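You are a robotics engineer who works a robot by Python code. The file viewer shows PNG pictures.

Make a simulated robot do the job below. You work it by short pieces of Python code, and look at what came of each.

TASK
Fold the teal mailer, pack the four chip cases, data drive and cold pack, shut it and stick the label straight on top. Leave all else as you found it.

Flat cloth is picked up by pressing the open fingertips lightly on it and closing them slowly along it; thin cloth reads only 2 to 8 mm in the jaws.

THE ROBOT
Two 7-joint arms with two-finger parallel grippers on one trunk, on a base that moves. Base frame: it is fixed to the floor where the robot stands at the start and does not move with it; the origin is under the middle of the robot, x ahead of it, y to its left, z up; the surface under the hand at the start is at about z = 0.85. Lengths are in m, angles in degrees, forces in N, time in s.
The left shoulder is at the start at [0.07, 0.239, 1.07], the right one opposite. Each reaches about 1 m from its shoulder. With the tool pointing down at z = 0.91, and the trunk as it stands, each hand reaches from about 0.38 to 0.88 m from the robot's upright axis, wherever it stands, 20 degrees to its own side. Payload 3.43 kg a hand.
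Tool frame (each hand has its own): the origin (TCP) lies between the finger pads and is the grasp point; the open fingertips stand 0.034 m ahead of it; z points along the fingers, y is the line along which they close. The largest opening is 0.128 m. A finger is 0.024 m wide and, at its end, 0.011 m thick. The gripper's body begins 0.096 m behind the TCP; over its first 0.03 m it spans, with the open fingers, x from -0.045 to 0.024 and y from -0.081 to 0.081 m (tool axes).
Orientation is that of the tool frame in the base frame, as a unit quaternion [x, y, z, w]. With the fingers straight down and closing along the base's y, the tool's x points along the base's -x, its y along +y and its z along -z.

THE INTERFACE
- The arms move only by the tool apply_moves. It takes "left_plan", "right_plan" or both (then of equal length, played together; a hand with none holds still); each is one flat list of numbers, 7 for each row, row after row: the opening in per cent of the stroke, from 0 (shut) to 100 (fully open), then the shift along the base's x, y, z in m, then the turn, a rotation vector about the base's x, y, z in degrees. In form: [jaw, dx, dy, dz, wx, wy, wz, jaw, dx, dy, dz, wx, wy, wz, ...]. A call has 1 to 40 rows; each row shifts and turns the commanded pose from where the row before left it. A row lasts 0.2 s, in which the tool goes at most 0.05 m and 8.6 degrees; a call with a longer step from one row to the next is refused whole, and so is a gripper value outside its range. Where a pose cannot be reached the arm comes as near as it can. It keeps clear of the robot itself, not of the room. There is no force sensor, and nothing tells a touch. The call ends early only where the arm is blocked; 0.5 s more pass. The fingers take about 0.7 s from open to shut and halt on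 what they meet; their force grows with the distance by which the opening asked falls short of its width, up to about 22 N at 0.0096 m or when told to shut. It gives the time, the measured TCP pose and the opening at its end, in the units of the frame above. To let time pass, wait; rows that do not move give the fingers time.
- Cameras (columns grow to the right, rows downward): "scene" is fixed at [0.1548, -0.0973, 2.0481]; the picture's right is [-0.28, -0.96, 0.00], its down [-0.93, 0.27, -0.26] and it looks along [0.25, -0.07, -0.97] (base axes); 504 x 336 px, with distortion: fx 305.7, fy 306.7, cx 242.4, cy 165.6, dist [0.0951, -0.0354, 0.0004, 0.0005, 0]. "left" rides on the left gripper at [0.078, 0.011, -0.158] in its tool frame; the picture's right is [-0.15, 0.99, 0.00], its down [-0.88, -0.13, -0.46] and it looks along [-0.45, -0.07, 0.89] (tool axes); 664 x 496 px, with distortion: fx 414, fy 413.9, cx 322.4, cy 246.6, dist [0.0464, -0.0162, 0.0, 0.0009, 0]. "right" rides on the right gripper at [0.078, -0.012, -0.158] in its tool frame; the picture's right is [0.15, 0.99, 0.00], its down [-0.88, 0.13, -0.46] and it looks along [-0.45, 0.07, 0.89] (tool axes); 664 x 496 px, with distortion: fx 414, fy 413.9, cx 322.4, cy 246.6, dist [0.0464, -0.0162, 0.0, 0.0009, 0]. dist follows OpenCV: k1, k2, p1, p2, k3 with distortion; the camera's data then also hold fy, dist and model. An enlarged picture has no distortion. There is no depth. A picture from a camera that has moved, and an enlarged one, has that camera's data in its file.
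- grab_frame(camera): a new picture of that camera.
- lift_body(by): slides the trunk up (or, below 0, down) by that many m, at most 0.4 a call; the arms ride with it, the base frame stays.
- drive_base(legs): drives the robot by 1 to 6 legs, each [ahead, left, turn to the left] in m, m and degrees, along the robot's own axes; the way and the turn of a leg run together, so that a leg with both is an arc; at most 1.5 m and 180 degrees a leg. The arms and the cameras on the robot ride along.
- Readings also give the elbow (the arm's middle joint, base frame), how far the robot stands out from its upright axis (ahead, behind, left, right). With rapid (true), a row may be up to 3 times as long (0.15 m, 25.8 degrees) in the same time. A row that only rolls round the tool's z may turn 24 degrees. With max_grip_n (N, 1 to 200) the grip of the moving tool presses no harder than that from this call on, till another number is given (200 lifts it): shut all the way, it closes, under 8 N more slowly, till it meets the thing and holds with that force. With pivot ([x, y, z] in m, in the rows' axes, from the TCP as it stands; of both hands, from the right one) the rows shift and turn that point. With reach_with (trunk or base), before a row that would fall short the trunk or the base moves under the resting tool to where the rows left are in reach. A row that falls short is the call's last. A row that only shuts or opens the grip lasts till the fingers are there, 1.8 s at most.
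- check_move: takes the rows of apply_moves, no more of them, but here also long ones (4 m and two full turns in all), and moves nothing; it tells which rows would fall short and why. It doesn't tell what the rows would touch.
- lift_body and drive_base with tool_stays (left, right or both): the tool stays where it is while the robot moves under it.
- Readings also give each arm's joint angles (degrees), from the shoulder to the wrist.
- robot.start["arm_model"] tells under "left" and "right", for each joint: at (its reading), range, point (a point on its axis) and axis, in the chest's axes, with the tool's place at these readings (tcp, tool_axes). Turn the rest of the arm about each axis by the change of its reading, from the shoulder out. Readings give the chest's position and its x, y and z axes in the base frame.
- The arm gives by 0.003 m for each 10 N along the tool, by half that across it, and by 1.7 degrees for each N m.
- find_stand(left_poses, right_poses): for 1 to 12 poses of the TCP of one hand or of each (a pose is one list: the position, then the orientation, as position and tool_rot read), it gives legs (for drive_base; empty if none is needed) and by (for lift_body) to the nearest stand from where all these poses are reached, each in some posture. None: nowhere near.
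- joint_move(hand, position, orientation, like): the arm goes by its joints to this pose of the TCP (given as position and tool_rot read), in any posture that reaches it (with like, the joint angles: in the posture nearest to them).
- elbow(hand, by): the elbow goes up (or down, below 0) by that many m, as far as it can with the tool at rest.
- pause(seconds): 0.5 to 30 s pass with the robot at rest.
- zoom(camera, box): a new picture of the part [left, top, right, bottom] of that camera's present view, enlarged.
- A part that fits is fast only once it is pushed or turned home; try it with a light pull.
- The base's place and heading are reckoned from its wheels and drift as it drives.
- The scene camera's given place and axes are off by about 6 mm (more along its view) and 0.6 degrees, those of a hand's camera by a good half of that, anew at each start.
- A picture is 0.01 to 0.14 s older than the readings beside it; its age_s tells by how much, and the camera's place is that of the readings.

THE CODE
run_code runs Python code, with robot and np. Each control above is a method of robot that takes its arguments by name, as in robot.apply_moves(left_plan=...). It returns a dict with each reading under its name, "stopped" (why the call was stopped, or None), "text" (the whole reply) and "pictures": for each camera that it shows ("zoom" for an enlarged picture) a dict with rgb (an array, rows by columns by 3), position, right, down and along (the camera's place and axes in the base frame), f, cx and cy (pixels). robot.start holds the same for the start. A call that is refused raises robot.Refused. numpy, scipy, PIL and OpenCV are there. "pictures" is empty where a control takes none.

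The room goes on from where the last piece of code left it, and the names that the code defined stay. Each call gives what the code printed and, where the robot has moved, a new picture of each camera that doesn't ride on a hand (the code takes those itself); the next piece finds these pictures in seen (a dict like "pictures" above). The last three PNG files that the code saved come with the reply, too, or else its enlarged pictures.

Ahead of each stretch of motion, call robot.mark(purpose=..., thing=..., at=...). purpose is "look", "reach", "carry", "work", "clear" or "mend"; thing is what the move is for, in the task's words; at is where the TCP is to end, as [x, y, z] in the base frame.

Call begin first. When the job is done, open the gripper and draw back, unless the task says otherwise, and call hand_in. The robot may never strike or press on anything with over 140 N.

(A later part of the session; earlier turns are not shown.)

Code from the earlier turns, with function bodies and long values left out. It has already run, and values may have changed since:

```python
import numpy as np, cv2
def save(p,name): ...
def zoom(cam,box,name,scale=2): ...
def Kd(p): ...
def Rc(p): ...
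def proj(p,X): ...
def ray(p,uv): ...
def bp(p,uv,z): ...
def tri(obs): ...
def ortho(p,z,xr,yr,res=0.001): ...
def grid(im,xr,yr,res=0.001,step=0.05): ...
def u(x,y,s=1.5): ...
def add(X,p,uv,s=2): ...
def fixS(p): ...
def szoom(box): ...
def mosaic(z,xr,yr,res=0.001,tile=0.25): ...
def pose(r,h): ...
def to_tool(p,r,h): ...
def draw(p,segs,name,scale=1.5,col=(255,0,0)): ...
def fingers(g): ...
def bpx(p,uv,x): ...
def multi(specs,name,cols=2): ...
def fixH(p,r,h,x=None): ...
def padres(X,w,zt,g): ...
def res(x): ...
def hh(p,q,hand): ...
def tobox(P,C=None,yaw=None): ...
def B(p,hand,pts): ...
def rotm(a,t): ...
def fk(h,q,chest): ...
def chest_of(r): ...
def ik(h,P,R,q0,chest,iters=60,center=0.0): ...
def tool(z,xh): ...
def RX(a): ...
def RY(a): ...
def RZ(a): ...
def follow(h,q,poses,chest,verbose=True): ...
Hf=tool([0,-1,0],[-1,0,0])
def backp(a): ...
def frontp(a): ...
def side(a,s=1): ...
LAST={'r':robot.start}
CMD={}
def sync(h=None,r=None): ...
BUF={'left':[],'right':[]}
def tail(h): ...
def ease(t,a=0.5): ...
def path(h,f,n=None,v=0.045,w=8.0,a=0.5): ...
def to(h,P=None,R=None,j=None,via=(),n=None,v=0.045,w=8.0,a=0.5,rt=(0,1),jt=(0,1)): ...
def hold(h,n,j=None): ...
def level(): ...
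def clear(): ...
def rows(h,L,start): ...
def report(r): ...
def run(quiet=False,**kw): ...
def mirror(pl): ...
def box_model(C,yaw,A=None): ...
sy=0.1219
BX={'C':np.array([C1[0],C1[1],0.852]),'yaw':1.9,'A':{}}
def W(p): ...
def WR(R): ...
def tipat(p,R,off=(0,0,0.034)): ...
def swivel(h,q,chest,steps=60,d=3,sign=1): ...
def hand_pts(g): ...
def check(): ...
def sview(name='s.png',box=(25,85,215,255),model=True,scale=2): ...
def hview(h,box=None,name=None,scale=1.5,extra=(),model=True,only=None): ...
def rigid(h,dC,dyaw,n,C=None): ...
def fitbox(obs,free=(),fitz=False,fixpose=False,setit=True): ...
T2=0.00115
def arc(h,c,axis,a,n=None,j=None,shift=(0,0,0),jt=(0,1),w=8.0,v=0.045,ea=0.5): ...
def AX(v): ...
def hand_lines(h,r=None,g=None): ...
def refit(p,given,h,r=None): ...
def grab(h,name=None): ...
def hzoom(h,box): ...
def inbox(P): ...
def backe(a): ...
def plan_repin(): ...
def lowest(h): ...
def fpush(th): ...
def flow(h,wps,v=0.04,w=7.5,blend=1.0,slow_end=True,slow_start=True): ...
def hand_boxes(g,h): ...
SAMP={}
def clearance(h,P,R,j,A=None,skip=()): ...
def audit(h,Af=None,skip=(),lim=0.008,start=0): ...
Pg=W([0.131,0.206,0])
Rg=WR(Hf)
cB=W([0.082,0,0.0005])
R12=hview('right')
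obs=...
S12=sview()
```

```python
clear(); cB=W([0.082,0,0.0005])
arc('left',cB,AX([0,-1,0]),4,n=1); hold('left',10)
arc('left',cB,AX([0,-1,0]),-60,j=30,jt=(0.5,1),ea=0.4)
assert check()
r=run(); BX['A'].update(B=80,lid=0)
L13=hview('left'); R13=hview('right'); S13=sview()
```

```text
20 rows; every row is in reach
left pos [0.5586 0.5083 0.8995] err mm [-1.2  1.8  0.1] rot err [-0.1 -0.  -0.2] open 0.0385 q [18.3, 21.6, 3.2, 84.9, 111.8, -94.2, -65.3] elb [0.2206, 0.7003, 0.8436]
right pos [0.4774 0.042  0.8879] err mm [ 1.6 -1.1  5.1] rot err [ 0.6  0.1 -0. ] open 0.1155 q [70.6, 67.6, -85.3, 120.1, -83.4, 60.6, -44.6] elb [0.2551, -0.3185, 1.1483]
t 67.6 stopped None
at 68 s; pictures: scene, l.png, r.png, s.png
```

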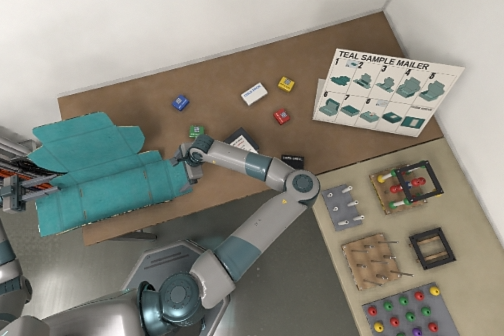

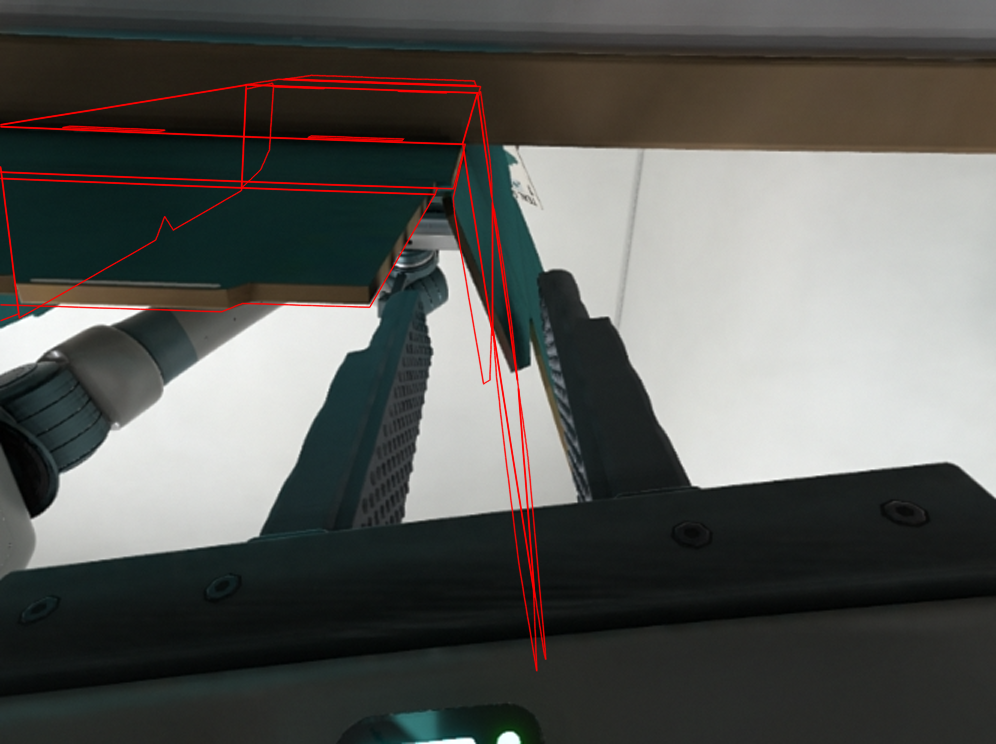

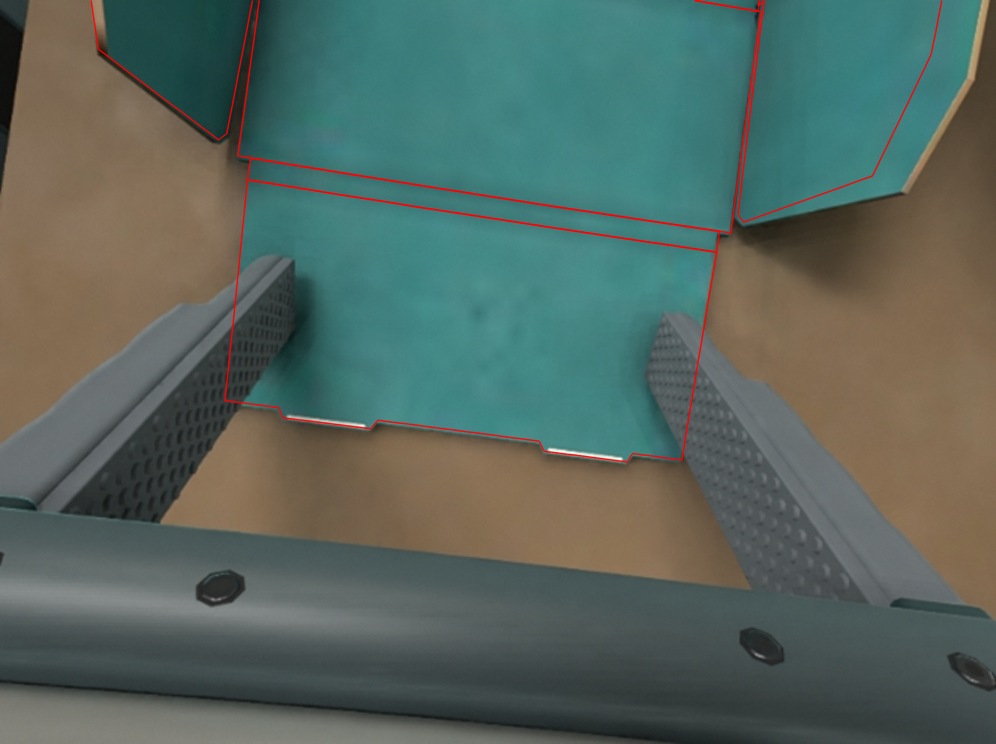

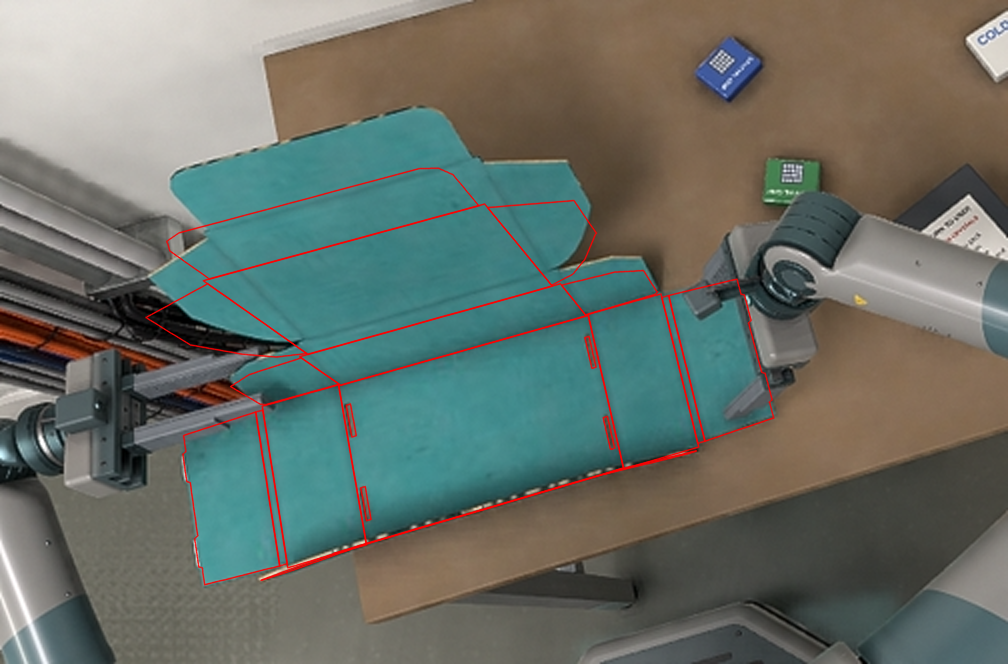

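```python
obs=[(R13,u(*q),n,xy) for q,n,xy in[((904,192),'BR',(.1387,-.2025)),((972,78),'BR',(.151,-.1777)),((683,461),'R3',(.076,-.2835)),((100,51),'FR',(-.1387,-.2025)),((218,140),'FR',(-.089,-.2025)),((731,236),'R1',(.083,-.2045,T2)),((238,161),'R1',(-.083,-.2045,T2))]]
obs+=[(S13,u(*q,2),n,xy) for q,n,xy in[((567,161),'dR',(.289,-.1845)),((148,277),'dL',(.289,.1845)),((479,158),'lid',(.319,-.118)),((206,585),'L3',(-.076,.2835)),((640,257),'BR',(.151,-.1777))]]
obs+=[(L13,u(*q),n,xy) for q,n,xy in[((517,371),'BL',(.1387,.2025)),((370,299),'L3',(.076,.2835))]]
fitbox(obs,free=('B','lid','F','BR','FR','BL','dR','dL'))
P,R=pose(LAST['r'],'left'); c=clearance('left',P,R,30); print(sorted([(round(v*1000,1),k) for k,v in c.items()])[:4])
S13=sview(); hview('left',[290,130,430,340],model=False)
```

```text
C [0.4711 0.3028 0.851 ] yaw 1.11 {'B': 68.8, 'lid': -1.4, 'F': 79.7, 'BR': -0.3, 'FR': -3.2, 'BL': 0.7, 'dR': -1.2, 'dL': 2.6} res mm [ -0.8   1.2  -1.1   1.   -1.1   2.3  -0.    2.6  -0.8   2.5  -0.1   1.3  -1.2   0.3   3.5  -0.5   3.3   0.4   3.5   0.1   0.9  -2.  -25.3   3.1
   0.1   0.3   0.6   0.1]
[(np.float64(29.1), ('L3', 'body')), (np.float64(35.0), ('L3', 'finger-1')), (np.float64(42.7), ('L3', 'finger+1')), (np.float64(66.0), ('L3', 'cam'))]
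at 68 s; pictures: s.png, l.png
```

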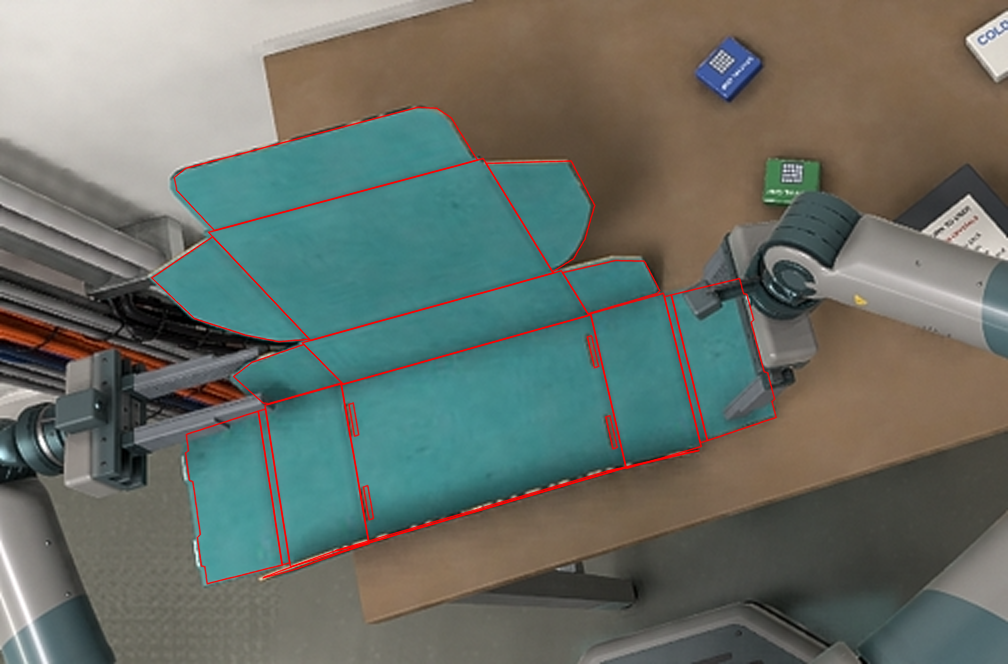

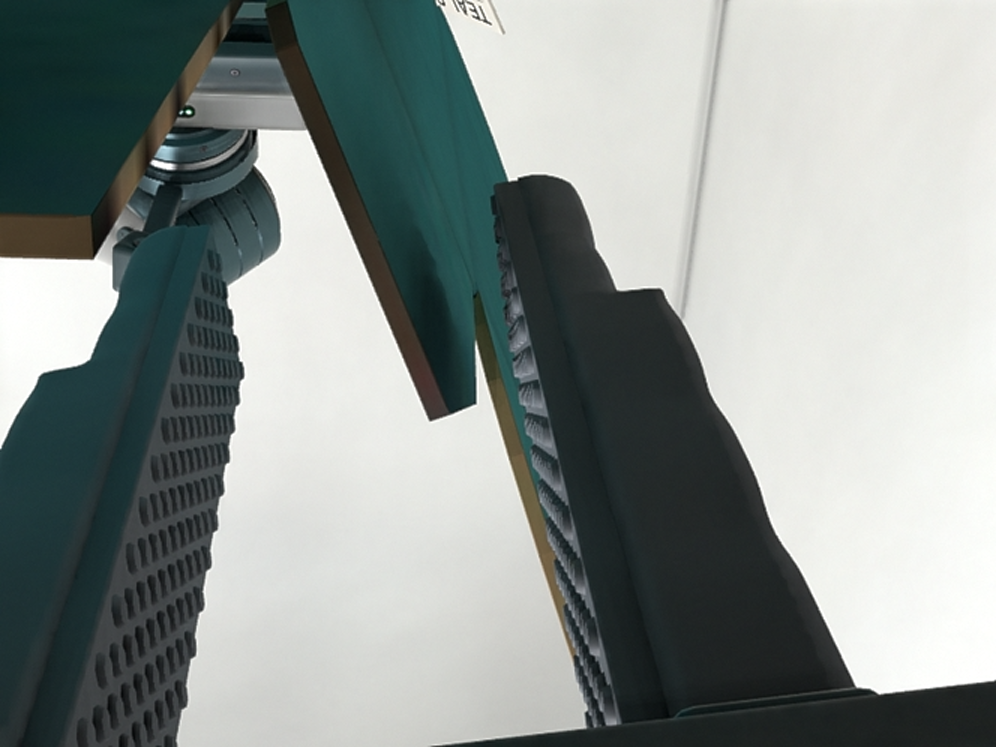

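```python
print({k:v.shape for k,v in SAMP.items()})
print({k:round(float(v),4) for k,v in c.items() if k[0]=='BL'})
print(BX)
```

```text
{'base': (1918, 3), 'F': (930, 3), 'B': (976, 3), 'lid': (1774, 3), 'tuck': (781, 3), 'dL': (432, 3), 'FL': (293, 3), 'BL': (288, 3), 'L1': (663, 3), 'L2': (147, 3), 'L3': (606, 3), 'dR': (446, 3), 'FR': (297, 3), 'BR': (292, 3), 'R1': (663, 3), 'R2': (147, 3), 'R3': (606, 3)}
{('BL', 'finger+1'): 0.0807, ('BL', 'finger-1'): 0.0833, ('BL', 'body'): 0.0959, ('BL', 'cam'): 0.1477, ('BL', 'wrist'): 0.1597}
{'C': array([0.4711, 0.3028, 0.851 ]), 'yaw': np.float64(1.1131741111746836), 'A': {'F': 79.6951403547284, 'FL': -3.61704517919195, 'FR': -3.200298016266368, 'B': 68.82402636643634, 'lid': -1.4058404839087333, 'BR': -0.2637034227780207, 'BL': 0.702105746844359, 'dR': -1.2379381347601417, 'dL': 2.6437407205796988}}
at 68 s; pictures: none, as the robot has not moved
```

```python
def clearance(h,P,R,j,A=None,skip=()):
    box_model(BX['C'],BX['yaw'],BX['A'] if A is None else A); out={}; Ri=R.inv().as_matrix(); HB=hand_boxes(j*0.00128,h)
    for n,pts in SAMP.items():
        if n in skip: continue
        M=box_model.T[n]; Q=(pts@M[:3,:3].T+M[:3,3]-P)@Ri.T
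        for name,lo,hi in HB:
            d=np.maximum(np.array(lo)-Q,Q-np.array(hi)); dist=np.linalg.norm(np.maximum(d,0),axis=1)+np.minimum(d.max(1),0)
            out[(n,name)]=min(out.get((n,name),1),float(dist.min()-T2))
    if 'table' not in skip:
      for name,lo,hi in HB:
        cs=P+R.apply([[x,y,z] for x in(lo[0],hi[0]) for y in(lo[1],hi[1]) for z in(lo[2],hi[2])])
        on=(cs[:,1]<0.442+0.029*(cs[:,0]-0.31))&(cs[:,0]>0.311-0.028*(cs[:,1]-0.44))
        if on.any(): out[('table',name)]=min(out.get(('table',name),1),float(cs[on,2].min()-0.8498))
    return out
def near(h,P,R,j,A=None,n=4,skip=()):
    a=dict(BX['A']); a.update(A or {})
    return [(round(v*1000,1),k) for v,k in sorted([(v,k) for k,v in clearance(h,P,R,j,a,skip).items()])[:n]]
print(near('left',*pose(LAST['r'],'left'),30))
# right hand: grip the back wall across its ear
HUr=tool([0,1,0],[0,0,1])
def bgrip(Bdeg,el=25,tip=(-0.098,0.030)):
    D=RY(90-Bdeg); R=D*RX(-el)*HUr
    return tipat(W(np.array([0.082,0,0])+D.apply([0,tip[0],tip[1]])),WR(R)),WR(R)
for Bd in(69,87):
    P,R=bgrip(Bd); print(Bd,inbox(P),R.as_matrix()[:,2],near('right',P,R,30,{'B':Bd},8))
clear()
Pb,Rb=bgrip(69); P0=tail('right')[0]
flow('right',[(P0+[0,0,0.02],None,None),(Pb-Rb.apply([0,0,0.135])+[0,0,0.0],Rb,32),(Pb,None,None)],blend=1.5)
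audit('right',skip=()); print(check())
ch=chest_of(LAST['r']); follow('right',LAST['r']['right_joint angles'],[('pre',Pb-Rb.apply([0,0,0.135]),Rb),('g',Pb,Rb),('up',*bgrip(87))],ch);
```

```text
[(7.0, ('BL', 'finger+1')), (23.1, ('BL', 'finger-1')), (29.1, ('L3', 'body')), (35.0, ('L3', 'finger-1'))]
69 [ 0.0979 -0.1288  0.0414] [-0.169   0.9032 -0.3945] [(8.4, ('table', 'finger+1')), (13.4, ('table', 'body')), (17.7, ('BR', 'finger+1')), (18.0, ('B', 'finger-1')), (18.0, ('BR', 'finger-1')), (18.1, ('B', 'finger+1')), (22.9, ('BR', 'body')), (23.7, ('base', 'finger-1'))]
87 [ 0.0843 -0.1288  0.0443] [-0.0397  0.9057 -0.422 ] [(17.7, ('BR', 'finger+1')), (18.0, ('B', 'finger-1')), (18.0, ('BR', 'finger-1')), (18.1, ('B', 'finger+1')), (18.7, ('table', 'finger+1')), (19.0, ('base', 'finger-1')), (21.3, ('table', 'finger-1')), (22.9, ('BR', 'body'))]
0 [ 0.001 -0.26   0.042] [(5.4, ('R3', 'finger+1')), (6.1, ('R3', 'finger-1')), (7.4, ('table', 'finger+1')), (8.0, ('table', 'finger-1'))]
11 [ 0.098 -0.129  0.041] [(8.0, ('table', 'finger+1'))]
12 rows; every row is in reach
True
pre        err 0.0 [ 63.  54. -74.  79. -36.  74. -69.] elbow [ 0.32 -0.27  1.1 ]
g          err 0.0 [ 58.  47. -75.  88. -42.  59. -64.] elbow [ 0.34 -0.23  1.05]
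up         err 0.0 [ 54.  51. -72.  98. -50.  49. -73.] elbow [ 0.31 -0.25  1.05]
at 68 s; pictures: scene
```

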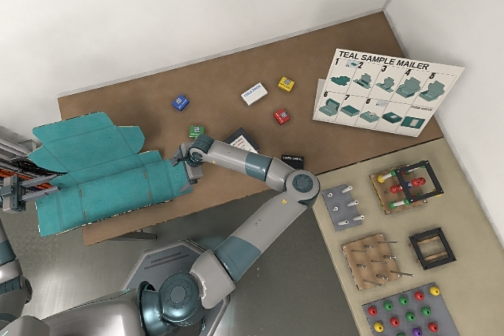

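```python
def tipblock(g,fing=(1,-1)):
    pts=[]
    for s in fing:
        for x in(-0.012,0.012):
            pts+=[[x,s*g/2,0.034],[x,s*(g/2+0.006),0.034],[x,s*(g/2+0.009),0.031]]
    return np.array(pts)
def push_pose(R,panel,A,xy,g=0.0,fing=(1,-1),gap=0.0,sidez=-1):
    a=dict(BX['A']); a.update(A); box_model(BX['C'],BX['yaw'],a); M=box_model.T[panel]
    p=(M@np.array([xy[0],xy[1],0,1]))[:3]; n=sidez*M[:3,2]
    B_=R.apply(tipblock(g,fing)); c=B_.mean(0); s=((c-B_)@n).max()
    return p+n*(s+T2+gap)-c
Re=WR(side(35))
def earB(phi,gap=0): return push_pose(Re,'BL',{'B':87,'lid':0,'BL':phi},(0.082+0.036,0.126+0.050),gap=gap)
def earF(phi,gap=0): return push_pose(Re,'FL',{'FL':phi},(-0.082-0.034,0.126+0.050),gap=gap)
for phi in(0,30,60,90,120,142): print(phi,np.round(inbox(earB(phi)),3),near('left',earB(phi),Re,0,{'B':87,'lid':0,'BL':phi}))
for phi in(0,30,60,90,120,145): print(phi,np.round(inbox(earF(phi)),3),near('left',earF(phi),Re,0,{'B':87,'lid':0,'BL':80,'FL':phi}))
sync('left'); CMD['left']=(CMD['left'][0],CMD['left'][1],30.)
clear()
def bgrip(Bdeg,el=25,tip=(-0.098,0.035)):
    D=RY(90-Bdeg); R=D*RX(-el)*HUr
    return tipat(W(np.array([0.082,0,0])+D.apply([0,tip[0],tip[1]])),WR(R)),WR(R)
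Pb,Rb=bgrip(69); P0=tail('right')[0]
flow('right',[(P0+[0,0,0.025],None,None),(Pb-Rb.apply([0,0,0.135]),Rb,30),(Pb,None,None)],blend=1.5)
P0=tail('left')[0]; Pe=earB(0,0.022)
flow('left',[(P0+AX([0,0.05,0.005]),None,None),(Pe+AX([0.0,0.06,0.012]),Re,0)],blend=1.5)
audit('left'); audit('right'); ok=check()
if ok:
    robot.mark(purpose='reach',thing='teal mailer: back wall',at=Pb.tolist())
    r=run(); R14=hview('right'); L14=hview('left'); S14=sview()
```

```text
0 [0.097 0.203 0.054] [(-0.9, ('BL', 'finger-1')), (-0.5, ('BL', 'finger+1')), (25.0, ('L1', 'finger+1')), (33.6, ('L1', 'finger-1'))]
30 [0.071 0.203 0.056] [(-0.7, ('BL', 'finger-1')), (2.6, ('BL', 'finger+1')), (26.3, ('L1', 'finger+1')), (34.6, ('L2', 'finger+1'))]
60 [0.046 0.188 0.057] [(-0.6, ('BL', 'finger-1')), (3.6, ('BL', 'finger+1')), (27.7, ('L1', 'finger+1')), (34.1, ('dL', 'body'))]
90 [0.034 0.158 0.057] [(-1.9, ('BL', 'finger-1')), (3.8, ('BL', 'finger+1')), (10.2, ('dL', 'body')), (28.3, ('L1', 'finger+1'))]
120 [0.035 0.137 0.057] [(-0.1, ('BL', 'finger-1')), (3.2, ('BL', 'finger+1')), (5.7, ('dL', 'body')), (28.2, ('base', 'finger+1'))]
142 [0.043 0.122 0.057] [(-2.5, ('dL', 'body')), (0.5, ('BL', 'finger-1')), (2.7, ('BL', 'finger+1')), (27.2, ('dL', 'finger-1'))]
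0 [-0.102  0.203  0.05 ] [(-3.2, ('FL', 'finger-1')), (-1.4, ('FL', 'finger+1')), (21.7, ('L1', 'finger+1')), (30.0, ('L1', 'finger-1'))]
30 [-0.076  0.204  0.055] [(0.2, ('FL', 'finger-1')), (3.1, ('FL', 'finger+1')), (25.4, ('L1', 'finger+1')), (33.6, ('L2', 'finger+1'))]
60 [-0.051  0.188  0.059] [(0.1, ('FL', 'finger-1')), (3.7, ('FL', 'finger+1')), (30.0, ('L1', 'finger+1')), (37.9, ('F', 'finger-1'))]
90 [-0.039  0.158  0.061] [(-2.0, ('FL', 'finger-1')), (3.5, ('FL', 'finger+1')), (32.1, ('L1', 'finger+1')), (33.2, ('base', 'finger+1'))]
120 [-0.04   0.137  0.061] [(-1.0, ('FL', 'finger-1')), (3.3, ('FL', 'finger+1')), (31.8, ('base', 'finger+1')), (34.0, ('F', 'finger+1'))]
145 [-0.05   0.119  0.059] [(-0.2, ('FL', 'finger-1')), (2.4, ('FL', 'finger+1')), (24.6, ('F', 'finger+1')), (26.1, ('F', 'finger-1'))]
0 [0.092 0.217 0.05 ] [(6.6, ('BL', 'finger+1'))]
0 [ 0.001 -0.26   0.043] [(6.7, ('R3', 'finger+1')), (7.0, ('R3', 'finger-1'))]
15 rows; every row is in reach
left pos [0.5851 0.5669 0.9152] err mm [-0.3 -1.2 -0.8] rot err [0.3 0.  0.2] open 0.0001 q [30.8, 40.4, -14.4, 93.6, 98.3, -91.5, 27.7] elb [0.2647, 0.8153, 0.9428]
right pos [0.5713 0.1746 0.8927] err mm [-2.  -1.3 -4.4] rot err [-0.2  0.   0.1] open 0.0386 q [60.1, 48.4, -78.0, 89.9, -40.6, 57.5, -65.2] elb [0.3431, -0.2342, 1.0618]
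t 71.8 stopped None
at 72 s; pictures: scene, r.png, l.png, s.png
```

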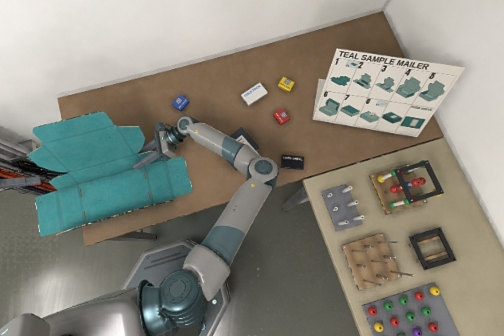

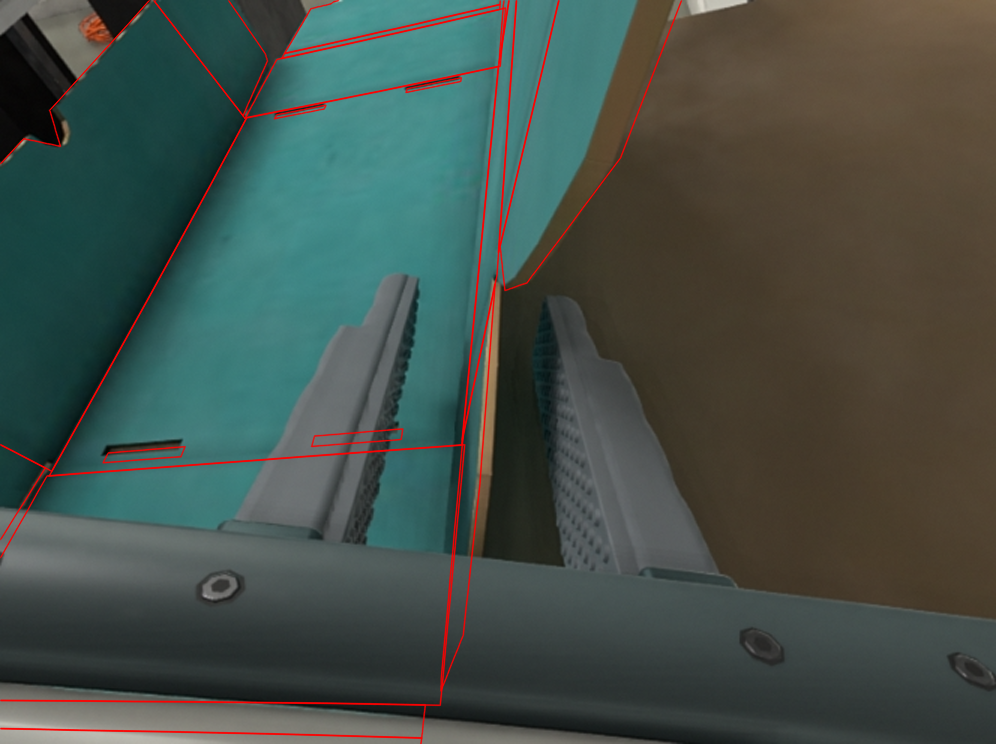

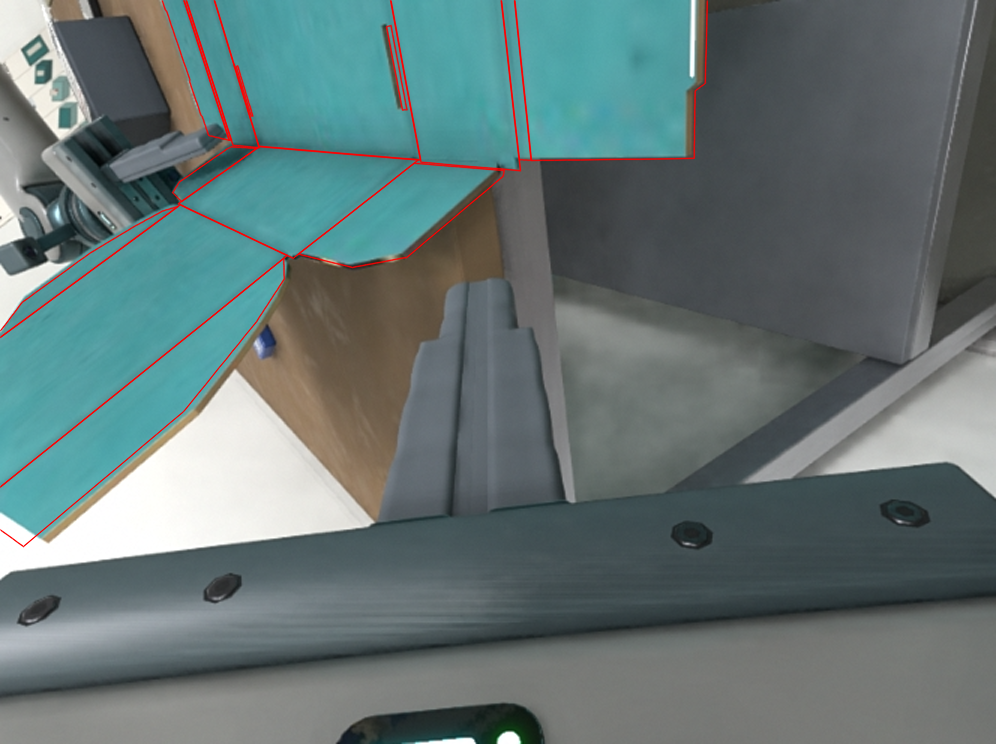

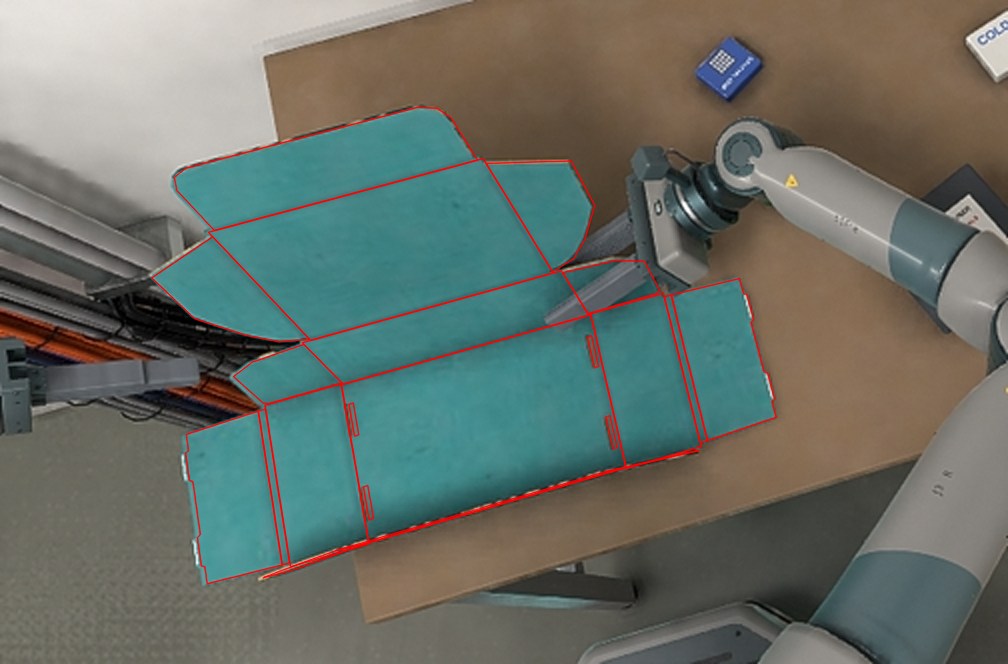

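```python
sync('right'); CMD['right']=(CMD['right'][0],Rb,30.)
clear()
Pb2,_=bgrip(69,tip=(-0.098,0.033))
to('right',Pb2,j=0,n=3); hold('right',1)
cB=W([0.082,0,0.0005]); arc('right',cB,AX([0,-1,0]),18,n=4)
hold('left',4); to('left',earB(0,0.012),n=4)
audit('left',lambda i:{'B':69 if i<5 else 75 if i<6 else 82})
assert check()
robot.mark(purpose='work',thing='teal mailer: back wall',at=tail('right')[0].tolist())
r=run(); BX['A'].update(B=87,lid=0,BL=0,BR=0,dL=0,dR=0)
def ReB(phi): return WR(RZ(14*np.clip((phi-30)/110,0,1))*side(35))
def earB(phi,gap=0): return push_pose(ReB(phi),'BL',{'BL':phi},(0.082+0.036,0.126+0.050),gap=gap)
path('left',lambda t:(earB(141*t),ReB(141*t),0),n=10,a=0.3); hold('left',7)
print(near('left',*tail('left'),{'BL':141})); assert check()
robot.mark(purpose='work',thing='teal mailer: back left ear',at=tail('left')[0].tolist())
r=run(); BX['A'].update(BL=141)
R15=hview('right'); L15=hview('left'); S15=sview()
```

```text
5 [0.114 0.233 0.059] [(6.4, ('BL', 'finger-1'))]
7 [0.109 0.203 0.054] [(6.7, ('BL', 'finger-1')), (7.7, ('BL', 'finger+1'))]
8 rows; every row is in reach
left pos [0.5753 0.5071 0.9034] err mm [-1.2 -0.8 -1.1] rot err [0.3 0.  0.2] open 0.0001 q [29.4, 36.8, -17.4, 99.1, 94.1, -87.6, 32.9] elb [0.2666, 0.7963, 0.9213]
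right pos [0.5604 0.1737 0.8998] err mm [ 2.2 -1.9  1.5] rot err [-0.1  0.3 -0. ] open 0.0026 q [57.1, 52.6, -75.0, 99.5, -47.9, 47.3, -74.1] elb [0.3135, -0.2558, 1.0633]
t 74.2 stopped None
[(-0.4, ('BL', 'finger-1')), (3.0, ('BL', 'finger+1')), (17.4, ('dL', 'body')), (26.5, ('B', 'finger-1'))]
17 rows; every row is in reach
left pos [0.5062 0.4238 0.9077] err mm [ 0.5 -0.3 -0.3] rot err [ 0.1  0.5 -0.1] open 0.0001 q [18.2, 34.0, -17.6, 124.0, 76.3, -76.7, 59.7] elb [0.2116, 0.7764, 0.8783]
right pos [0.5607 0.1732 0.9   ] err mm [ 2.5 -2.4  1.7] rot err [ 0.1 -0.1 -0.1] open 0.0026 q [56.8, 52.6, -74.8, 99.4, -47.8, 47.3, -74.7] elb [0.3153, -0.2553, 1.0574]
t 77.7 stopped None
at 78 s; pictures: scene, r.png, l.png, s.png
```

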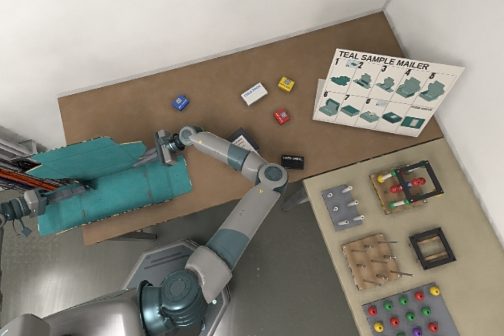

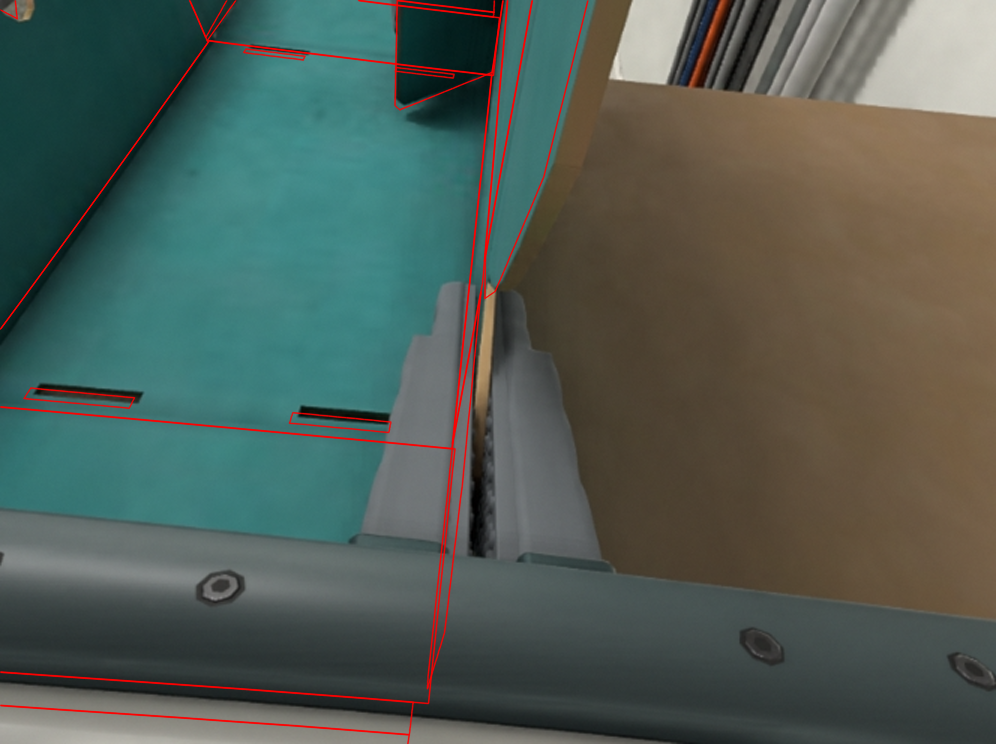

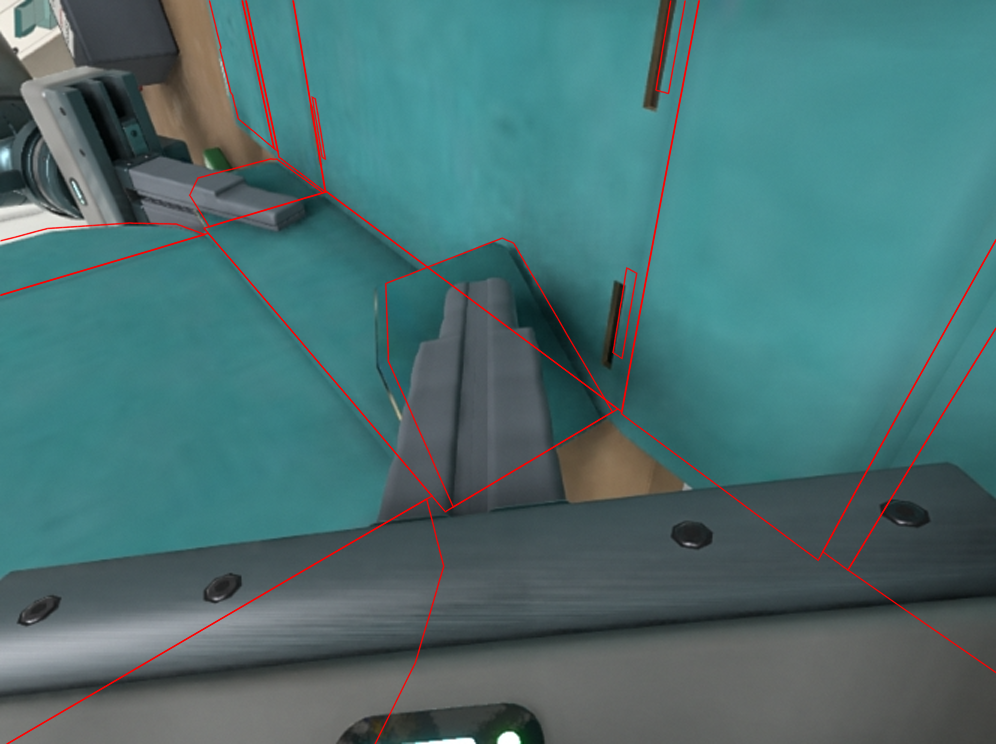

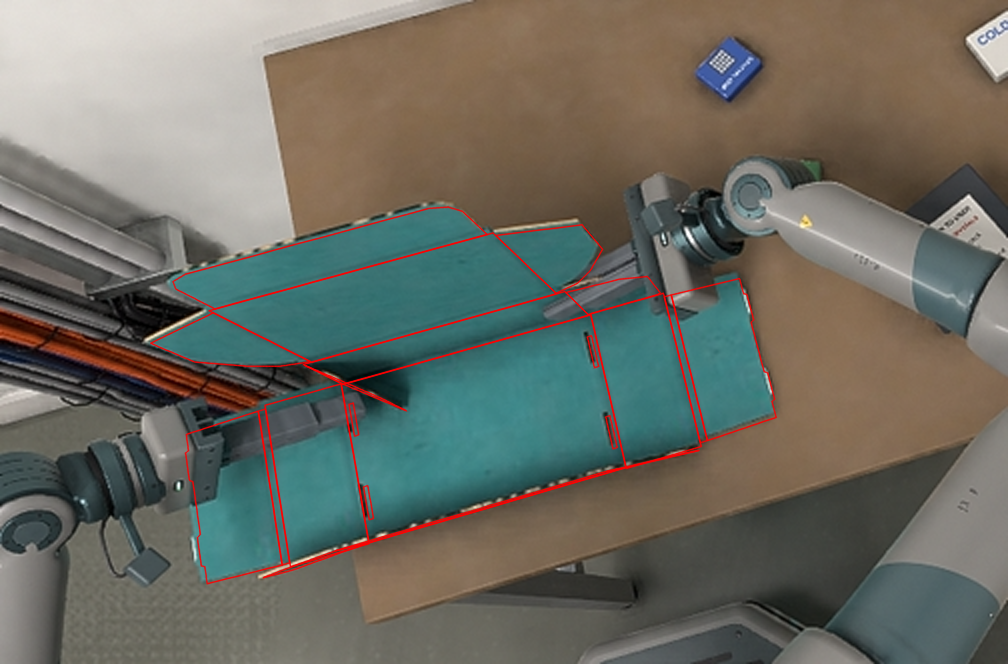

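```python
obs=[(R15,u(*q),n,xy) for q,n,xy in[((35,390),'base',(-.060,-sy,T2)),((140,398),'base',(-.0264,-sy,T2)),((300,413),'base',(.0264,-sy,T2)),((250,46),'base',(-.060,sy,T2)),((310,52),'base',(-.0264,sy,T2)),((403,103),'BL',(.0875,.2015))]]
obs+=[(L15,u(*q),n,xy) for q,n,xy in[((650,109),'base',(-.0264,sy,T2)),((618,282),'base',(.0264,sy,T2)),((607,366),'base',(.060,sy,T2)),((377,293),'BL',(.1387,.2025)),((378,368),'BL',(.151,.1777))]]
obs+=[(S15,u(*q,2),n,xy) for q,n,xy in[((580,221),'dR',(.289,-.1845)),((146,342),'dL',(.289,.1845)),((260,577),'FL',(-.151,.1777))]]
fitbox(obs,free=('B','BL','F'))
def ReF(phi): return WR(RZ(-8*np.clip((phi-30)/110,0,1))*side(35))
def earF(phi,gap=0): return push_pose(ReF(phi),'FL',{'FL':phi},(-0.082-0.032,0.126+0.052),gap=gap)
clear(); Pe=earF(-4,0.012)
flow('left',[(earB(100,0.008),ReB(100),0),(W([0.0,0.245,0.062]),ReF(0),0),(Pe+AX([0,0.055,0.006]),None,0),(Pe,None,0)],blend=1.2)
n0=len(BUF['left'])
audit('left',lambda i:{'BL':120 if i<1 else 85})
path('left',lambda t:(earF(146*t),ReF(146*t),0),n=10,a=0.3); hold('left',8)
for phi in(90,120,146): print(near('left',earF(phi),ReF(phi),0,{'FL':phi,'BL':82},6))
assert check()
robot.mark(purpose='work',thing='teal mailer: front left ear',at=tail('left')[0].tolist())
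r=run(); BX['A'].update(BL=82,FL=140)
R16=hview('right'); L16=hview('left'); S16=sview()
```

```text
C [0.4727 0.3065 0.851 ] yaw 0.49 {'B': 86.8, 'BL': 142.0, 'F': 76.2} res mm [-0.8 -3.9 -1.6 -2.7 -2.3 -2.   0.9 -0.5  0.1  0.6  0.1  1.3  5.4 -0.4  5.6  0.6  4.6  0.5  4.4  0.8  4.8  1.6 -1.3  3.4  0.4 -3.3 19.4 -5.9]
0 [0.032 0.134 0.057] [(-1.3, ('BL', 'finger-1')), (2.7, ('BL', 'finger+1'))]
1 [0.024 0.172 0.058] [(3.4, ('BL', 'finger-1'))]
7 [-0.119  0.22   0.045] [(7.3, ('FL', 'finger-1'))]
8 [-0.119  0.203  0.043] [(5.5, ('FL', 'finger-1')), (8.0, ('FL', 'finger+1'))]
[(-1.8, ('FL', 'finger-1')), (3.7, ('FL', 'finger+1')), (33.2, ('L1', 'finger+1')), (33.6, ('BL', 'finger+1')), (34.2, ('base', 'finger+1')), (34.3, ('BL', 'finger-1'))]
[(-0.8, ('FL', 'finger-1')), (3.1, ('FL', 'finger+1')), (32.6, ('base', 'finger+1')), (33.8, ('BL', 'finger+1')), (34.6, ('BL', 'finger-1')), (34.9, ('table', 'finger+1'))]
[(-0.8, ('FL', 'finger-1')), (1.6, ('FL', 'finger+1')), (24.8, ('F', 'finger+1')), (25.9, ('F', 'finger-1')), (30.0, ('base', 'finger+1')), (32.4, ('table', 'finger+1'))]
27 rows; every row is in reach
left pos [0.4247 0.423  0.91  ] err mm [ 1.2  0.7 -0.3] rot err [ 0.1  0.3 -0.1] open 0.0001 q [18.6, 37.1, -19.6, 125.2, 92.3, -84.8, 44.9] elb [0.2087, 0.7911, 0.8901]
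right pos [0.5602 0.1733 0.8999] err mm [ 2.  -2.3  1.6] rot err [-0.1  0.   0.2] open 0.0026 q [57.1, 52.5, -75.0, 99.4, -47.9, 47.6, -74.4] elb [0.3153, -0.2577, 1.0641]
t 83.2 stopped None
at 83 s; pictures: scene, r.png, l.png, s.png
```

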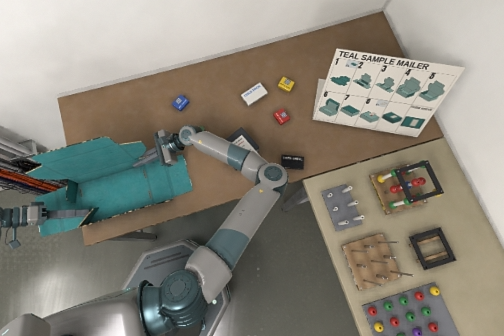

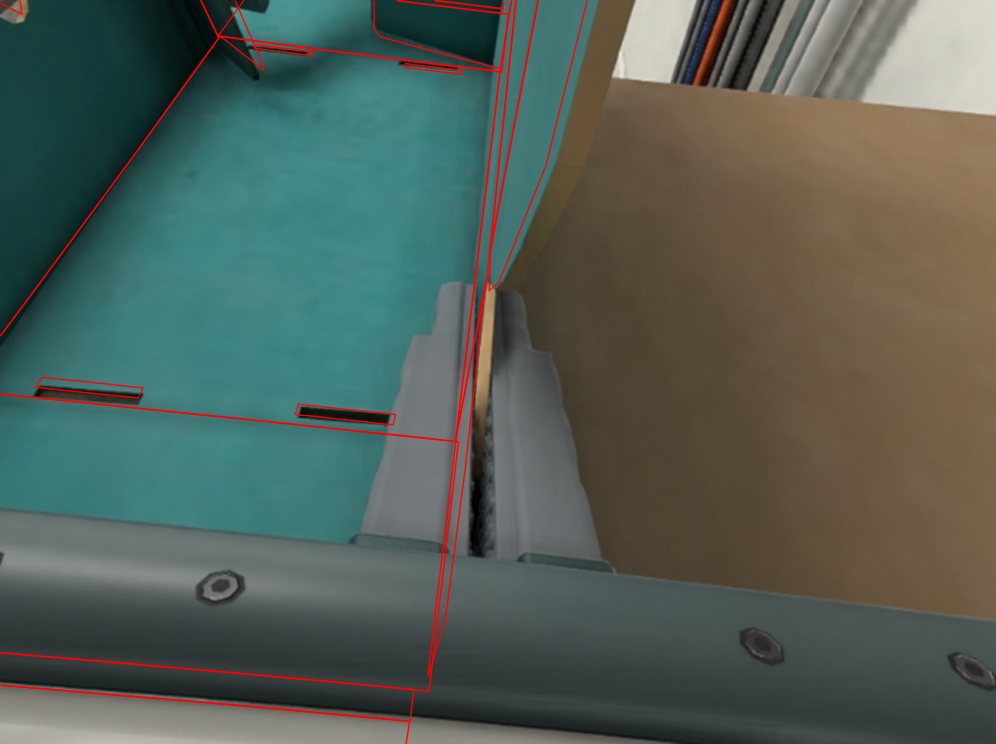

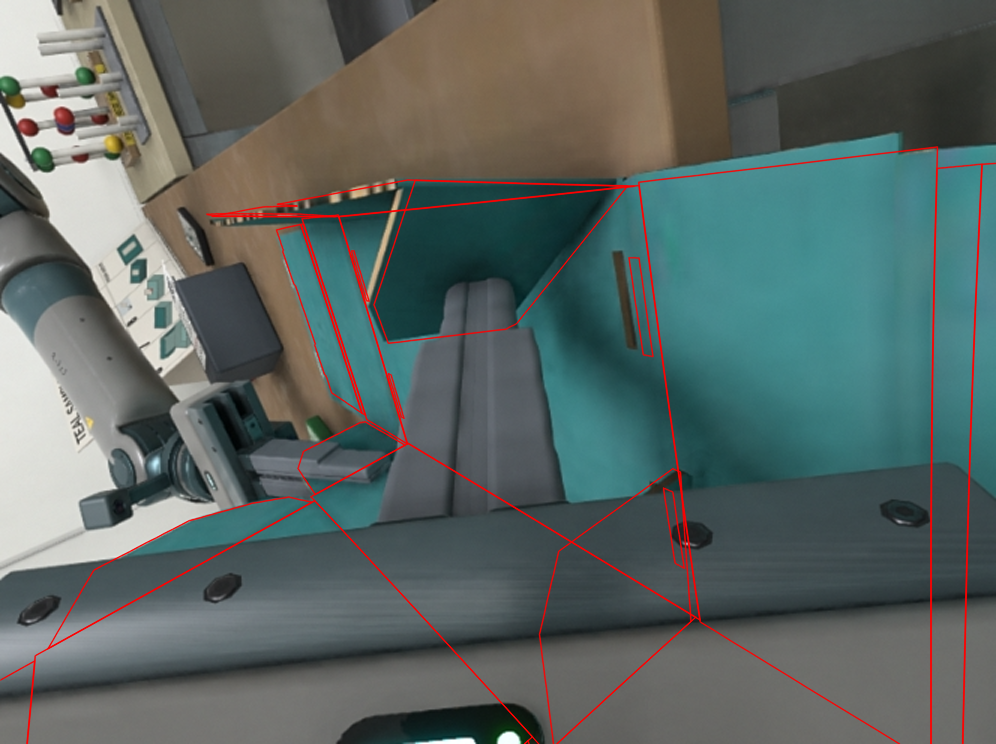

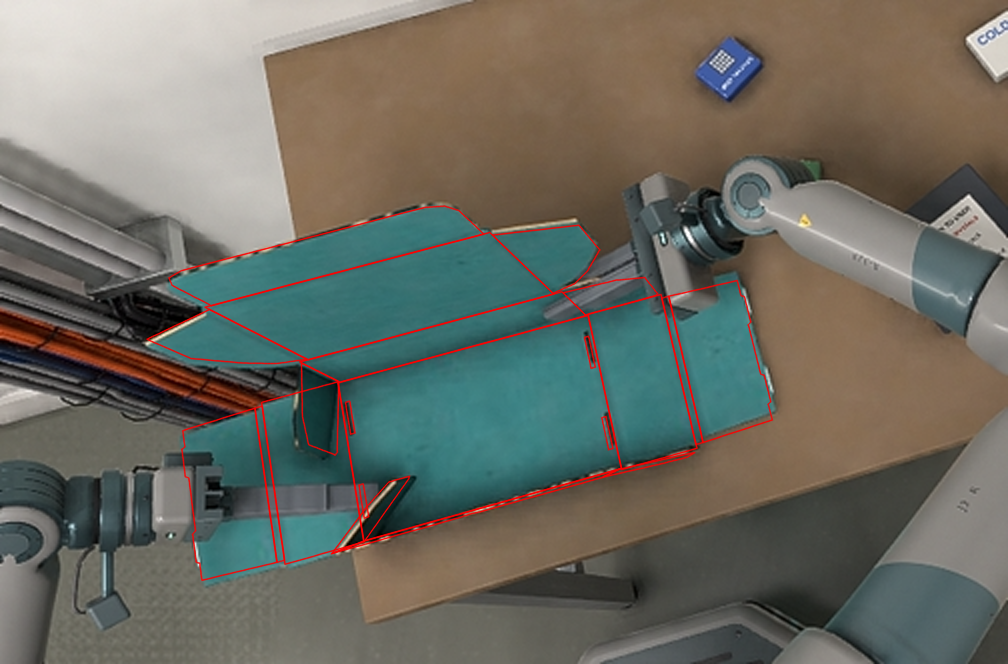

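```python
_bm=box_model
def box_model(C,yaw,A=None):
    A=dict(A or {}); rx=A.pop('rx',0); ry=A.pop('ry',0)
    out=_bm0(np.zeros(3),0,A); Ts=_bm0.T if hasattr(_bm0,'T') else None
    return out
import types
box_model=_bm
def make_bm(old):
    def bm(C,yaw,A=None):
        A=dict(A or {}); rx=A.pop('rx',0); ry=A.pop('ry',0)
        out=old(np.zeros(3),0,A); Ts=bm.T   # the old one writes box_model.T, which is this function's
        G=np.eye(4); G[:3,:3]=(RZ(yaw)*RX(rx)*RY(ry)).as_matrix(); G[:3,3]=C
        bm.T={k:G@v for k,v in Ts.items()}
        return {k:v@G[:3,:3].T+G[:3,3] for k,v in out.items()}
    return bm
box_model=make_bm(_bm)
obs=[(R16,u(*q),n,xy) for q,n,xy in[((35,392),'base',(-.060,-sy,T2)),((140,399),'base',(-.0264,-sy,T2)),((300,413),'base',(.0264,-sy,T2)),((389,421),'base',(.060,-sy,T2)),((310,52),'base',(-.0264,sy,T2)),((401,63),'base',(.0264,sy,T2)),((255,78),'FL',(-.0875,.2015))]]
obs+=[(L16,u(*q),n,xy) for q,n,xy in[((617,252),'base',(-.060,sy,T2)),((631,348),'base',(-.0264,sy,T2)),((398,185),'F',(-.157,.126)),((371,303),'FL',(-.151,.1777)),((386,340),'FL',(-.1387,.2025)),((901,132),'L1',(-.083,.2045,T2))]]
obs+=[(S16,u(*q,2),n,xy) for q,n,xy in[((580,221),'dR',(.289,-.1845)),((146,342),'dL',(.289,.1845)),((206,585),'L3',(-.076,.2835)),((183,433),'L3',(.076,.2835)),((296,447),'BL',(.1387,.2025)),((294,425),'BL',(.151,.1777))]]
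fitbox(obs,free=('B','BL','F','FL','rx','ry','L1'),fitz=True)
L16=hview('left'); S16=sview()
```

```text
C [0.4723 0.3031 0.8522] yaw 1.51 {'B': 86.4, 'BL': 71.3, 'F': 79.9, 'FL': 141.9, 'rx': 0.0, 'ry': -0.8, 'L1': 0.7} res mm [-0.2 -0.6 -0.6  0.  -0.7 -0.3  2.9 -0.2 -2.4  0.4 -1.5 -0.6  0.5 -0.1  0.6 -0.5  1.   0.1 -0.5  0.4 -0.2  0.1  0.1 -0.7  0.5 -0.4 -0.5  0.9  1.5
  1.5 -0.  -1.3 -0.6  1.5  0.1  0.4  0.1 -6.7]
at 83 s; pictures: l.png, s.png
```

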